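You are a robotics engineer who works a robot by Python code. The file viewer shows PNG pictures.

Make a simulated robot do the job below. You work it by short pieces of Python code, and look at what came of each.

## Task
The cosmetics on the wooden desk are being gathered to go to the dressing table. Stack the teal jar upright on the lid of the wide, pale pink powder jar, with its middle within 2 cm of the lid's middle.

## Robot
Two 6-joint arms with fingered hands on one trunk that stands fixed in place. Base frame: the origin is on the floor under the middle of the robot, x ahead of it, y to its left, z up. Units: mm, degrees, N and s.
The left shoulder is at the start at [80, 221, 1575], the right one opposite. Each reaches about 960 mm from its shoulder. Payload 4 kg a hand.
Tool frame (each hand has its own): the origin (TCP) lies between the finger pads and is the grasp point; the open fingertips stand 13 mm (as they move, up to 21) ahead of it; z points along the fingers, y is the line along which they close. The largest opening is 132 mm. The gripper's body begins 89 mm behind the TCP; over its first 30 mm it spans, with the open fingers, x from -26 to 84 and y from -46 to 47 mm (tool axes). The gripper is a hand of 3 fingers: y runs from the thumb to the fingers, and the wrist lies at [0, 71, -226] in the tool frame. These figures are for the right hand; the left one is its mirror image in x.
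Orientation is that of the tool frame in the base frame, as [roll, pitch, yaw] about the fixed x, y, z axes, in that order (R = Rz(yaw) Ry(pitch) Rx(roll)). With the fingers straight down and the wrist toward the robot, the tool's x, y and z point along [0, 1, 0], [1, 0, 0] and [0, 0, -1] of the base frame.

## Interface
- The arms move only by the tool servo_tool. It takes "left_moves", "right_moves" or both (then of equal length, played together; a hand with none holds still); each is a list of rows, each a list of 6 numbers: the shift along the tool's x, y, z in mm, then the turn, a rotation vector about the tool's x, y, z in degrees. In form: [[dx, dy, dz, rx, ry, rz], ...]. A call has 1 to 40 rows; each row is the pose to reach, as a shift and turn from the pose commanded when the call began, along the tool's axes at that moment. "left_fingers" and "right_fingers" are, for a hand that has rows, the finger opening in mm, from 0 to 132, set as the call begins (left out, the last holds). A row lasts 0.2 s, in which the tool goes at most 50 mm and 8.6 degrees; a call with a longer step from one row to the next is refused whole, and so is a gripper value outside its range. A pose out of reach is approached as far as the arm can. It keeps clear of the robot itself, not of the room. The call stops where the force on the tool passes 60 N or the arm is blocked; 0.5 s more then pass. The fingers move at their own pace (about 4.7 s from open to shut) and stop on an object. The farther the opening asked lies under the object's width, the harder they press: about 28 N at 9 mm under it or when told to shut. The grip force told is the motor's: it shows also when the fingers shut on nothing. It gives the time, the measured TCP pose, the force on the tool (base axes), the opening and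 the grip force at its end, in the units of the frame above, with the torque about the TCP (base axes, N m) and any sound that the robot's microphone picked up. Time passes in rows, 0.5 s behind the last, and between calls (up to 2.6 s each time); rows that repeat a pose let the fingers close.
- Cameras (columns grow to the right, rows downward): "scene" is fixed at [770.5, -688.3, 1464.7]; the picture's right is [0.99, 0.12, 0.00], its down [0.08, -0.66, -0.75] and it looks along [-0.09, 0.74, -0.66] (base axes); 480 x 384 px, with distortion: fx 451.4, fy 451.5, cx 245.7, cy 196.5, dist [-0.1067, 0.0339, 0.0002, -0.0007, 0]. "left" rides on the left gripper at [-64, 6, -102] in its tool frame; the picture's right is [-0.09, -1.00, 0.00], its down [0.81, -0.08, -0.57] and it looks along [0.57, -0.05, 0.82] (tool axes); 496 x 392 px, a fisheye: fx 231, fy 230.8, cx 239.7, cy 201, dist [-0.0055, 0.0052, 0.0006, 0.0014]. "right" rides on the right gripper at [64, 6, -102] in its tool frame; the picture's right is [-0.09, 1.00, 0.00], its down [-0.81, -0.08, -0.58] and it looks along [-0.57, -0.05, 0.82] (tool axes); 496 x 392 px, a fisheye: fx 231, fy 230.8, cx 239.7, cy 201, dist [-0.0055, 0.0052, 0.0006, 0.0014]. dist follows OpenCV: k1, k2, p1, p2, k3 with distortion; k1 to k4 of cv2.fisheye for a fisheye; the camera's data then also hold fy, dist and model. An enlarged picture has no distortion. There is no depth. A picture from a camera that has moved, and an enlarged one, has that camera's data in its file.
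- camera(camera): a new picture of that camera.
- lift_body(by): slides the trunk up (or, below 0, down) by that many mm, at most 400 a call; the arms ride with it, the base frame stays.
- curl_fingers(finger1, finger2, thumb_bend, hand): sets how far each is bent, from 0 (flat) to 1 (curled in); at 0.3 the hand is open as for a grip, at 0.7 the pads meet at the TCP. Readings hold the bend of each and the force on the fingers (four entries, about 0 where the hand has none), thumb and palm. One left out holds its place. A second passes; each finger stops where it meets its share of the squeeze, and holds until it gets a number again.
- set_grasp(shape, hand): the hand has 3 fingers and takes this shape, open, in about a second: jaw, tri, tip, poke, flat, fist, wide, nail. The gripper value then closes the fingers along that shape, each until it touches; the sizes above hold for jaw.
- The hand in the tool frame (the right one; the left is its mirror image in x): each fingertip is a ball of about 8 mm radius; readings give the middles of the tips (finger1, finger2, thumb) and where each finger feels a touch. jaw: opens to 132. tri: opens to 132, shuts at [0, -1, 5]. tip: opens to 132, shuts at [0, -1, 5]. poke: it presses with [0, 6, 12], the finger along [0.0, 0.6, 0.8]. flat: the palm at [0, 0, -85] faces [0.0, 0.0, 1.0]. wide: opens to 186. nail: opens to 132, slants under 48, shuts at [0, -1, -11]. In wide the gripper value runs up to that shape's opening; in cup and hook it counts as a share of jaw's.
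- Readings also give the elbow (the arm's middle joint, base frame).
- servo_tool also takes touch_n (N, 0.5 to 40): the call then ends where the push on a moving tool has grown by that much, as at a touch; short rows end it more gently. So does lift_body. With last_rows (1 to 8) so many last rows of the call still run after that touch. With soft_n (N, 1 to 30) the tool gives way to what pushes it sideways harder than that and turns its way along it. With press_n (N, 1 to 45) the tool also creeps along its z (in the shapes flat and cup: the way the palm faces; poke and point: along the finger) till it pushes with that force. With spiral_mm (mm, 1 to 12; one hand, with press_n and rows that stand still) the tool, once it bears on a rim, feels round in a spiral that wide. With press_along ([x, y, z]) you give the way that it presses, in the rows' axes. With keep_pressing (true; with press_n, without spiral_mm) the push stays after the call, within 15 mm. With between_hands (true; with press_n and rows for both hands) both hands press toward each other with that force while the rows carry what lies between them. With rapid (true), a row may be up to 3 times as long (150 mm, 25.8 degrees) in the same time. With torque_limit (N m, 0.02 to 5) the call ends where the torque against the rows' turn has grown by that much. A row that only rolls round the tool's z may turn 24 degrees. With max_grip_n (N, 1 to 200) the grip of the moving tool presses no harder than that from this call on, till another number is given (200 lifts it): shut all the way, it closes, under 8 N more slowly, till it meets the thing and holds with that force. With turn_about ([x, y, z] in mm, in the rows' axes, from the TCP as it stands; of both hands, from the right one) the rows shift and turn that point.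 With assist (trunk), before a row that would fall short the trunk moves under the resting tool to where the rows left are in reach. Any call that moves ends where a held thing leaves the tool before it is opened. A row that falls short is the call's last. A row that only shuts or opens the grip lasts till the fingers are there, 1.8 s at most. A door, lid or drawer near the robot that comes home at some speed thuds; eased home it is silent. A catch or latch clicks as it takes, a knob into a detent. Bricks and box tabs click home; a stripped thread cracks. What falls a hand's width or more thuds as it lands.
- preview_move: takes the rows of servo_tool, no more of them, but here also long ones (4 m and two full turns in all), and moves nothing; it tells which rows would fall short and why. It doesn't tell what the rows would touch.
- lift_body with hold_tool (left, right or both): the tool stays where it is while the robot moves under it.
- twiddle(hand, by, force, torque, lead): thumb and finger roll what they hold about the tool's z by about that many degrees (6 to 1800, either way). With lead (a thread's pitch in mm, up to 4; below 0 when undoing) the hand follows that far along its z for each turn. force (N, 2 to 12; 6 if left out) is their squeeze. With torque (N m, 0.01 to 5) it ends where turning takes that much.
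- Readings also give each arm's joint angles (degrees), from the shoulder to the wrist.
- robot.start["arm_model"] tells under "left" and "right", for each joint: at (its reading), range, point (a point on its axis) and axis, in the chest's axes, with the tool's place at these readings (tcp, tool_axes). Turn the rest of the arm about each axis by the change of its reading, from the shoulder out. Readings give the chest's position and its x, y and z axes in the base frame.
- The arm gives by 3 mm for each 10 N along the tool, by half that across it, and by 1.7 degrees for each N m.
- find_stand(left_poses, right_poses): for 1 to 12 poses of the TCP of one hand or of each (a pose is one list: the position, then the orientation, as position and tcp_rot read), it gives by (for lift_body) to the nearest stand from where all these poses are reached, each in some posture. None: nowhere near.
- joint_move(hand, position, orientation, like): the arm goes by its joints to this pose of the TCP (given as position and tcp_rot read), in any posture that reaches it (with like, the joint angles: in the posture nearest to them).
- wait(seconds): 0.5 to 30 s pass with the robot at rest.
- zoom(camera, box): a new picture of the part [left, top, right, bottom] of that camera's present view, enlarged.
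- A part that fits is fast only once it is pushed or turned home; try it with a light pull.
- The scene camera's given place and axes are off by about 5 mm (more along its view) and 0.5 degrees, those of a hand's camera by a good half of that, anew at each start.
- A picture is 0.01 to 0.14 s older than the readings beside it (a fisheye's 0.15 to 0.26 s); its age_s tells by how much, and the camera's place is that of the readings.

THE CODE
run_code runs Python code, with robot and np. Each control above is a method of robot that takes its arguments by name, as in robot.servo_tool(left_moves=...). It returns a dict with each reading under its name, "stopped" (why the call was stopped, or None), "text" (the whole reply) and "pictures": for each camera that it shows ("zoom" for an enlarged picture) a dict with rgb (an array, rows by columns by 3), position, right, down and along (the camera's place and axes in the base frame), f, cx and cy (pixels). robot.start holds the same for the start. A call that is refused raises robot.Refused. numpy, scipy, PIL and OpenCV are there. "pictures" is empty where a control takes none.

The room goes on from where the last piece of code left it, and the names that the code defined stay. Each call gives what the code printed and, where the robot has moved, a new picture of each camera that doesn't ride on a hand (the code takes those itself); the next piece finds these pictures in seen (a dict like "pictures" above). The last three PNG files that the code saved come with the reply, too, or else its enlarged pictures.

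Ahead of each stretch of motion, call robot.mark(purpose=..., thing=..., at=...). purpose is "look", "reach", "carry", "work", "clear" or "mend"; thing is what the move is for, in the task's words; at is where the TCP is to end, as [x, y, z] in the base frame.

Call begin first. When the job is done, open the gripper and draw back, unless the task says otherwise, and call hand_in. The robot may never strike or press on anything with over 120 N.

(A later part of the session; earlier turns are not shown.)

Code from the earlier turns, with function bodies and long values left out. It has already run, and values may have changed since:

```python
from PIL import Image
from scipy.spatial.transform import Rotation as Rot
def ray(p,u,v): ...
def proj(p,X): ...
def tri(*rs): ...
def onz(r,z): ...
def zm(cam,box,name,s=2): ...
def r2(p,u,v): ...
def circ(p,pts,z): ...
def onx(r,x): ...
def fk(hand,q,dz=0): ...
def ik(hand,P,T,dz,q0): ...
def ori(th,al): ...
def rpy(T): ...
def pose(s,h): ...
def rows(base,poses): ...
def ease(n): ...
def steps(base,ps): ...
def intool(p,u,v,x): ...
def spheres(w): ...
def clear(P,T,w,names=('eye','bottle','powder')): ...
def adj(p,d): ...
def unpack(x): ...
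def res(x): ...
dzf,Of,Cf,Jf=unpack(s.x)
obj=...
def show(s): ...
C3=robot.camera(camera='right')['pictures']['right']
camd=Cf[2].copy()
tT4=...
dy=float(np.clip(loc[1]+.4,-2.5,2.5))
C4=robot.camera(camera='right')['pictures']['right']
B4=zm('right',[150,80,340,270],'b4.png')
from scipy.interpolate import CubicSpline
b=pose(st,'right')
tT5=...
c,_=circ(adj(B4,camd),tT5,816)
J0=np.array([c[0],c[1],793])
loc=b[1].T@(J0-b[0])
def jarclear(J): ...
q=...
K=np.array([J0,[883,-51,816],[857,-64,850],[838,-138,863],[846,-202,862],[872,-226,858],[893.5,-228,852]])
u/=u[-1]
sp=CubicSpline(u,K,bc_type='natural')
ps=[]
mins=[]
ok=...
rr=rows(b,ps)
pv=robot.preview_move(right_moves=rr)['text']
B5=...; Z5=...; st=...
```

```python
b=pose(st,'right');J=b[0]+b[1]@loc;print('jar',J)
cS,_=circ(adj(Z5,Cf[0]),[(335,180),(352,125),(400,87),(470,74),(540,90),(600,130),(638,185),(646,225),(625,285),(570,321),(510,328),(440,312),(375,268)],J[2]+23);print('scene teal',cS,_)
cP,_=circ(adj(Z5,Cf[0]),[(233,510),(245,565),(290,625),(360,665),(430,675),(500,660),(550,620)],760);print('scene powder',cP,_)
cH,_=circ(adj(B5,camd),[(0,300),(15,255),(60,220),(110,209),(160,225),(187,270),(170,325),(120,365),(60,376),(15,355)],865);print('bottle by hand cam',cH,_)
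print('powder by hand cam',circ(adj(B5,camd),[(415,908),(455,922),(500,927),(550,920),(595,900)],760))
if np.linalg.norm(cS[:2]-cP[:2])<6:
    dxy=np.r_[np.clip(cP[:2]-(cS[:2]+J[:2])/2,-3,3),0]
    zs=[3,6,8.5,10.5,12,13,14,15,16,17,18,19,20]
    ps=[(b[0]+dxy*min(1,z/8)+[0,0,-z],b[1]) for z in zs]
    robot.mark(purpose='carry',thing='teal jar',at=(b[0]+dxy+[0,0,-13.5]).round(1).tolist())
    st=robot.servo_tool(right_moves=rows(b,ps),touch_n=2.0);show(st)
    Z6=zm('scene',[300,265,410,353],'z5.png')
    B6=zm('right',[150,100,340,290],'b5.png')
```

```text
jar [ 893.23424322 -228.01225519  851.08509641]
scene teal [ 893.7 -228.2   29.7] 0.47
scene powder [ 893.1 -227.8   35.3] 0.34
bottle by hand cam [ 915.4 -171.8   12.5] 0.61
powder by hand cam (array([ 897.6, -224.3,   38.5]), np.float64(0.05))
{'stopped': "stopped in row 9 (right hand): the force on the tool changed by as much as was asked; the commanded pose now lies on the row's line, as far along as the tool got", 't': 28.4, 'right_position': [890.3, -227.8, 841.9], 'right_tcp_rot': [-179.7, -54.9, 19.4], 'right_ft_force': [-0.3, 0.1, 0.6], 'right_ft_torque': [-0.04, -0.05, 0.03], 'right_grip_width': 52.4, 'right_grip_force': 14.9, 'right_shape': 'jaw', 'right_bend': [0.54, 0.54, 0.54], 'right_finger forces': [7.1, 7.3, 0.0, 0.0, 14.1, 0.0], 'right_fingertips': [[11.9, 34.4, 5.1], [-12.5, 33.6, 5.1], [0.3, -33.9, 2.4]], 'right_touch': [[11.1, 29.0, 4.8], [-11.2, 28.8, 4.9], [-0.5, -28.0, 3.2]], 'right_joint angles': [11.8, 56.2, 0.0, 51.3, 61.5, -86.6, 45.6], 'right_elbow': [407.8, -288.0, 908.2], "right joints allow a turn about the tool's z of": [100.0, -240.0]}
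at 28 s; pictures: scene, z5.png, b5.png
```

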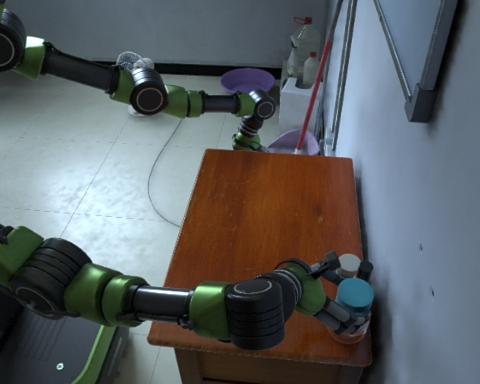

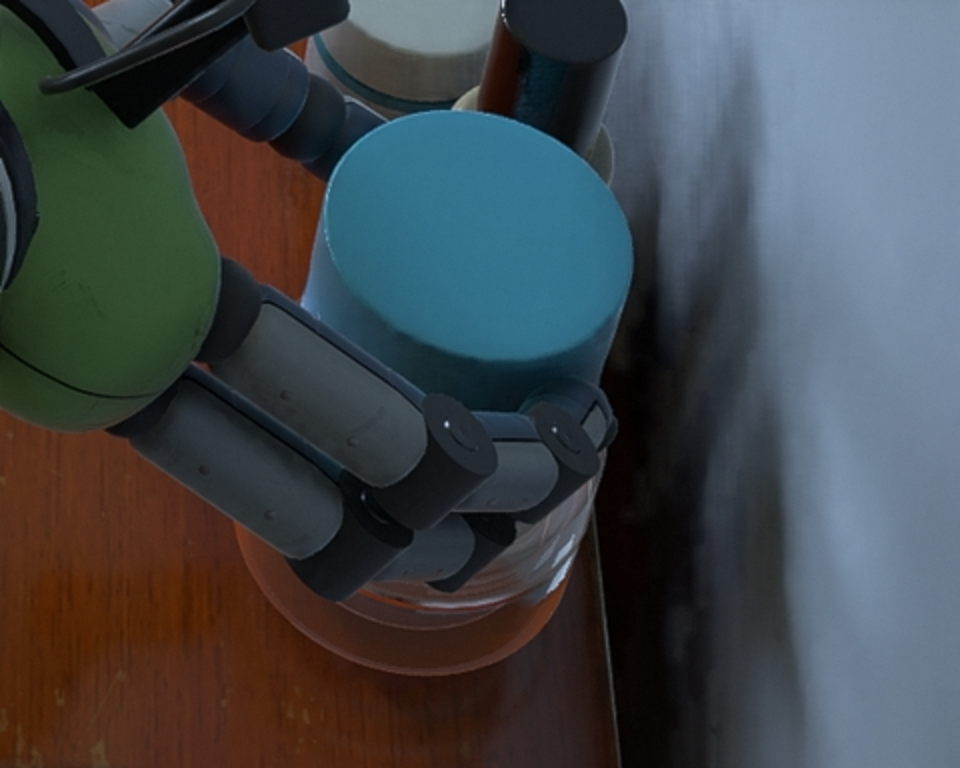

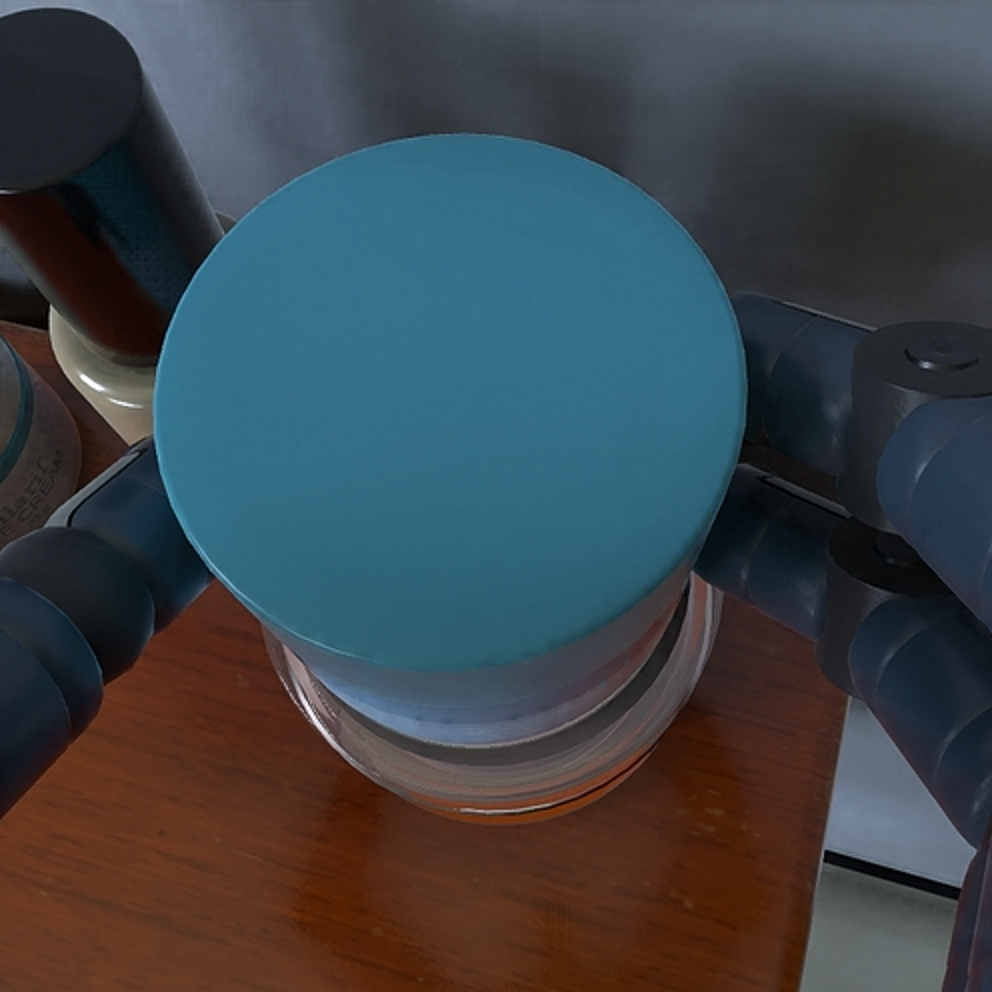

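```python
b=pose(st,'right')
END=b[0]-130*b[1][:,2]
ps=[b]*4+[(b[0]+(END-b[0])*s,b[1]) for s in ease(10)]
print([min(clear(P,T,76).values()) for P,T in ps])
rr=rows(b,ps);pv=robot.preview_move(right_moves=rr)['text'];print(pv)
q,e=ik('right',END,b[1],-490,st['right_joint angles']);print(q.round(0),fk('right',q,-490)[2][3])
assert 'every row is in reach' in pv
robot.mark(purpose='clear',thing='teal jar',at=END.round(1).tolist())
st=robot.servo_tool(right_moves=rr,right_fingers=76);show(st)
C7=robot.camera(camera='right')['pictures']['right']
Image.fromarray(C7['rgb']).resize((992,784),Image.BICUBIC).save('r.png')
Z7=zm('scene',[290,245,420,349],'z7.png')
B7=zm('right',[160,60,300,200],'b7.png')
```

```text
[13.5, 13.5, 13.5, 13.5, 16.7, 25.7, 35.3, 48.7, 64.8, 82.1, 97.3, 108.4, 115.5, 118.0]
every row is in reach
right fingertips at the last pose, as now bent (base frame): [[812.0, -293.0, 923.0], [799.0, -297.0, 903.0], [781.0, -231.0, 915.0]]
[  17.   47.    0.   83.   65. -101.   64.] [ 366.64524353 -308.23747095  855.44885706]
{'stopped': None, 't': 33.2, 'right_position': [789.3, -265.5, 915.7], 'right_tcp_rot': [-179.5, -54.9, 19.3], 'right_ft_force': [-0.5, -0.3, -0.3], 'right_ft_torque': [-0.05, -0.01, -0.02], 'right_grip_width': 74.4, 'right_grip_force': 0.0, 'right_shape': 'jaw', 'right_bend': [0.47, 0.47, 0.48], 'right_finger forces': [0.0, 0.1, 0.0, 0.0, 0.0, 0.1], 'right_fingertips': [[12.4, 46.3, 4.9], [-12.5, 44.7, 5.2], [0.9, -47.7, 4.4]], 'right_joint angles': [17.3, 46.6, 0.0, 83.9, 65.6, -101.3, 64.0], 'right_elbow': [363.5, -309.0, 855.3], "right joints allow a turn about the tool's z of": [100.0, -30.0]}
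at 33 s; pictures: scene, r.png, z7.png, b7.png
```

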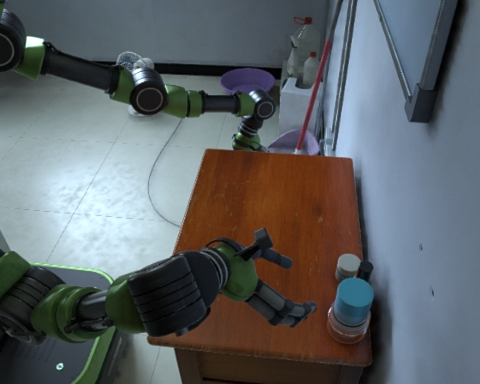

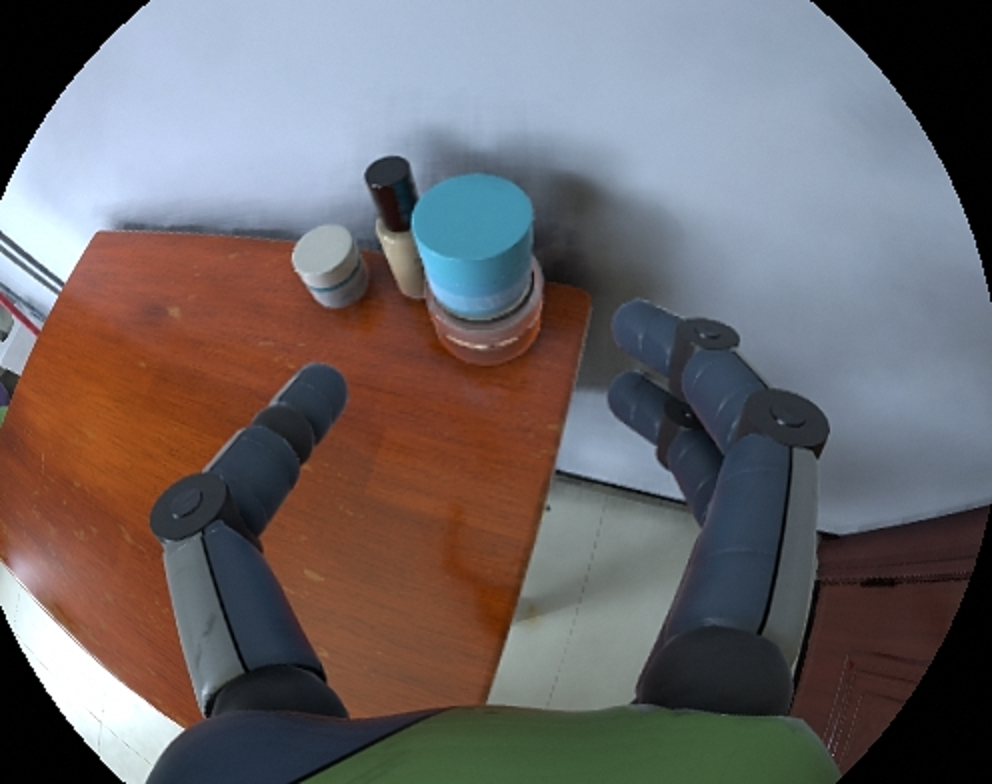

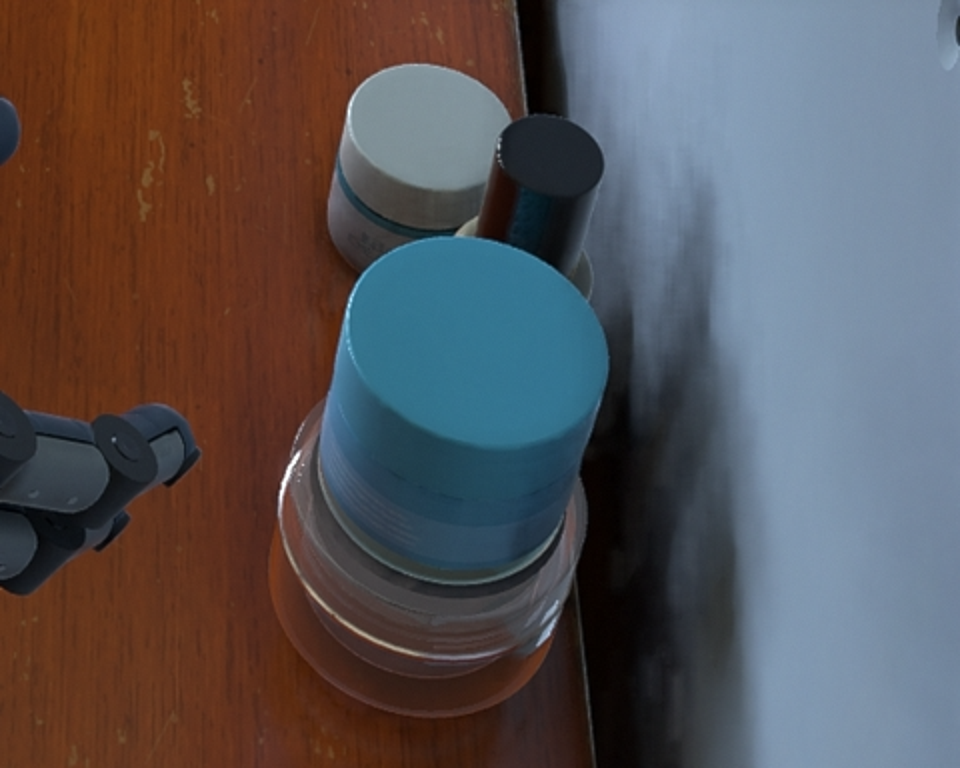

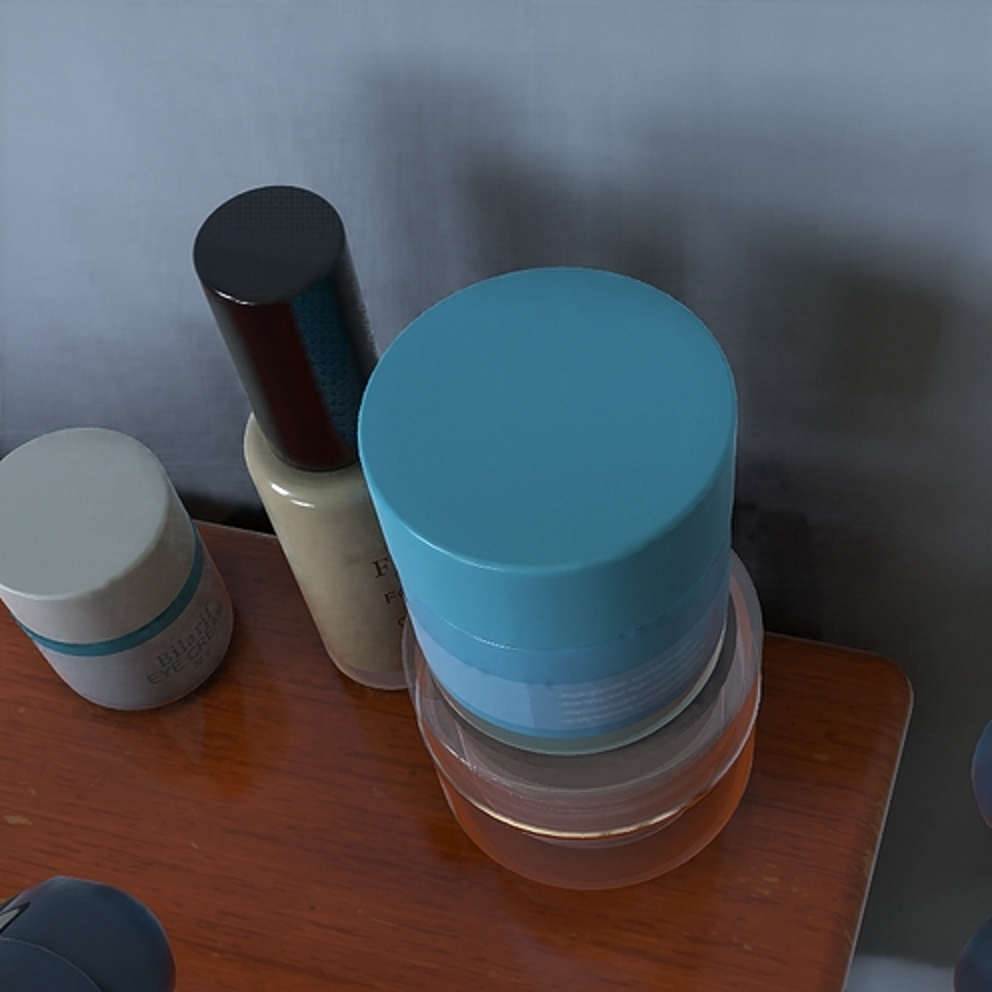

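```python
qs=adj(Z7,Cf[0]);qh=adj(B7,camd)
print('scene teal top',circ(qs,[(347,320),(362,277),(400,247),(455,236),(520,251),(575,288),(608,355),(590,410),(545,440),(490,447),(425,428),(370,380)],861.5))
print('scene powder',circ(qs,[(268,570),(280,625),(325,680),(385,711),(435,717),(495,702),(540,665)],760))
print('hand teal top',circ(qh,[(359,430),(385,355),(460,292),(565,266),(660,290),(720,350),(737,410),(710,490),(630,553),(530,572),(430,545),(375,490)],861.5))
print('hand powder',circ(qh,[(455,810),(490,858),(550,884),(600,889),(670,874),(725,830),(750,775)],760))
print('eye',circ(qs,[(347,115),(365,80),(415,64),(470,77),(505,107),(435,190),(380,172)],804),'bottle',circ(qs,[(498,145),(512,122),(545,114),(585,129),(604,162),(590,188),(555,197),(515,180)],865))
```

```text
scene teal top (array([ 893.6, -226.3,   29.3]), np.float64(0.53))
scene powder (array([ 892.9, -227.7,   35.1]), np.float64(0.41))
hand teal top (array([ 894.8, -224.3,   29.7]), np.float64(0.46))
hand powder (array([ 894.3, -225.8,   35.2]), np.float64(0.45))
eye (array([ 897.8, -113.3,   22.1]), np.float64(0.28)) bottle (array([ 914.1, -172.3,   12.7]), np.float64(0.29))
at 33 s; pictures: none, as the robot has not moved
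```

Request:
hand_in()

```text
Handed in.
```

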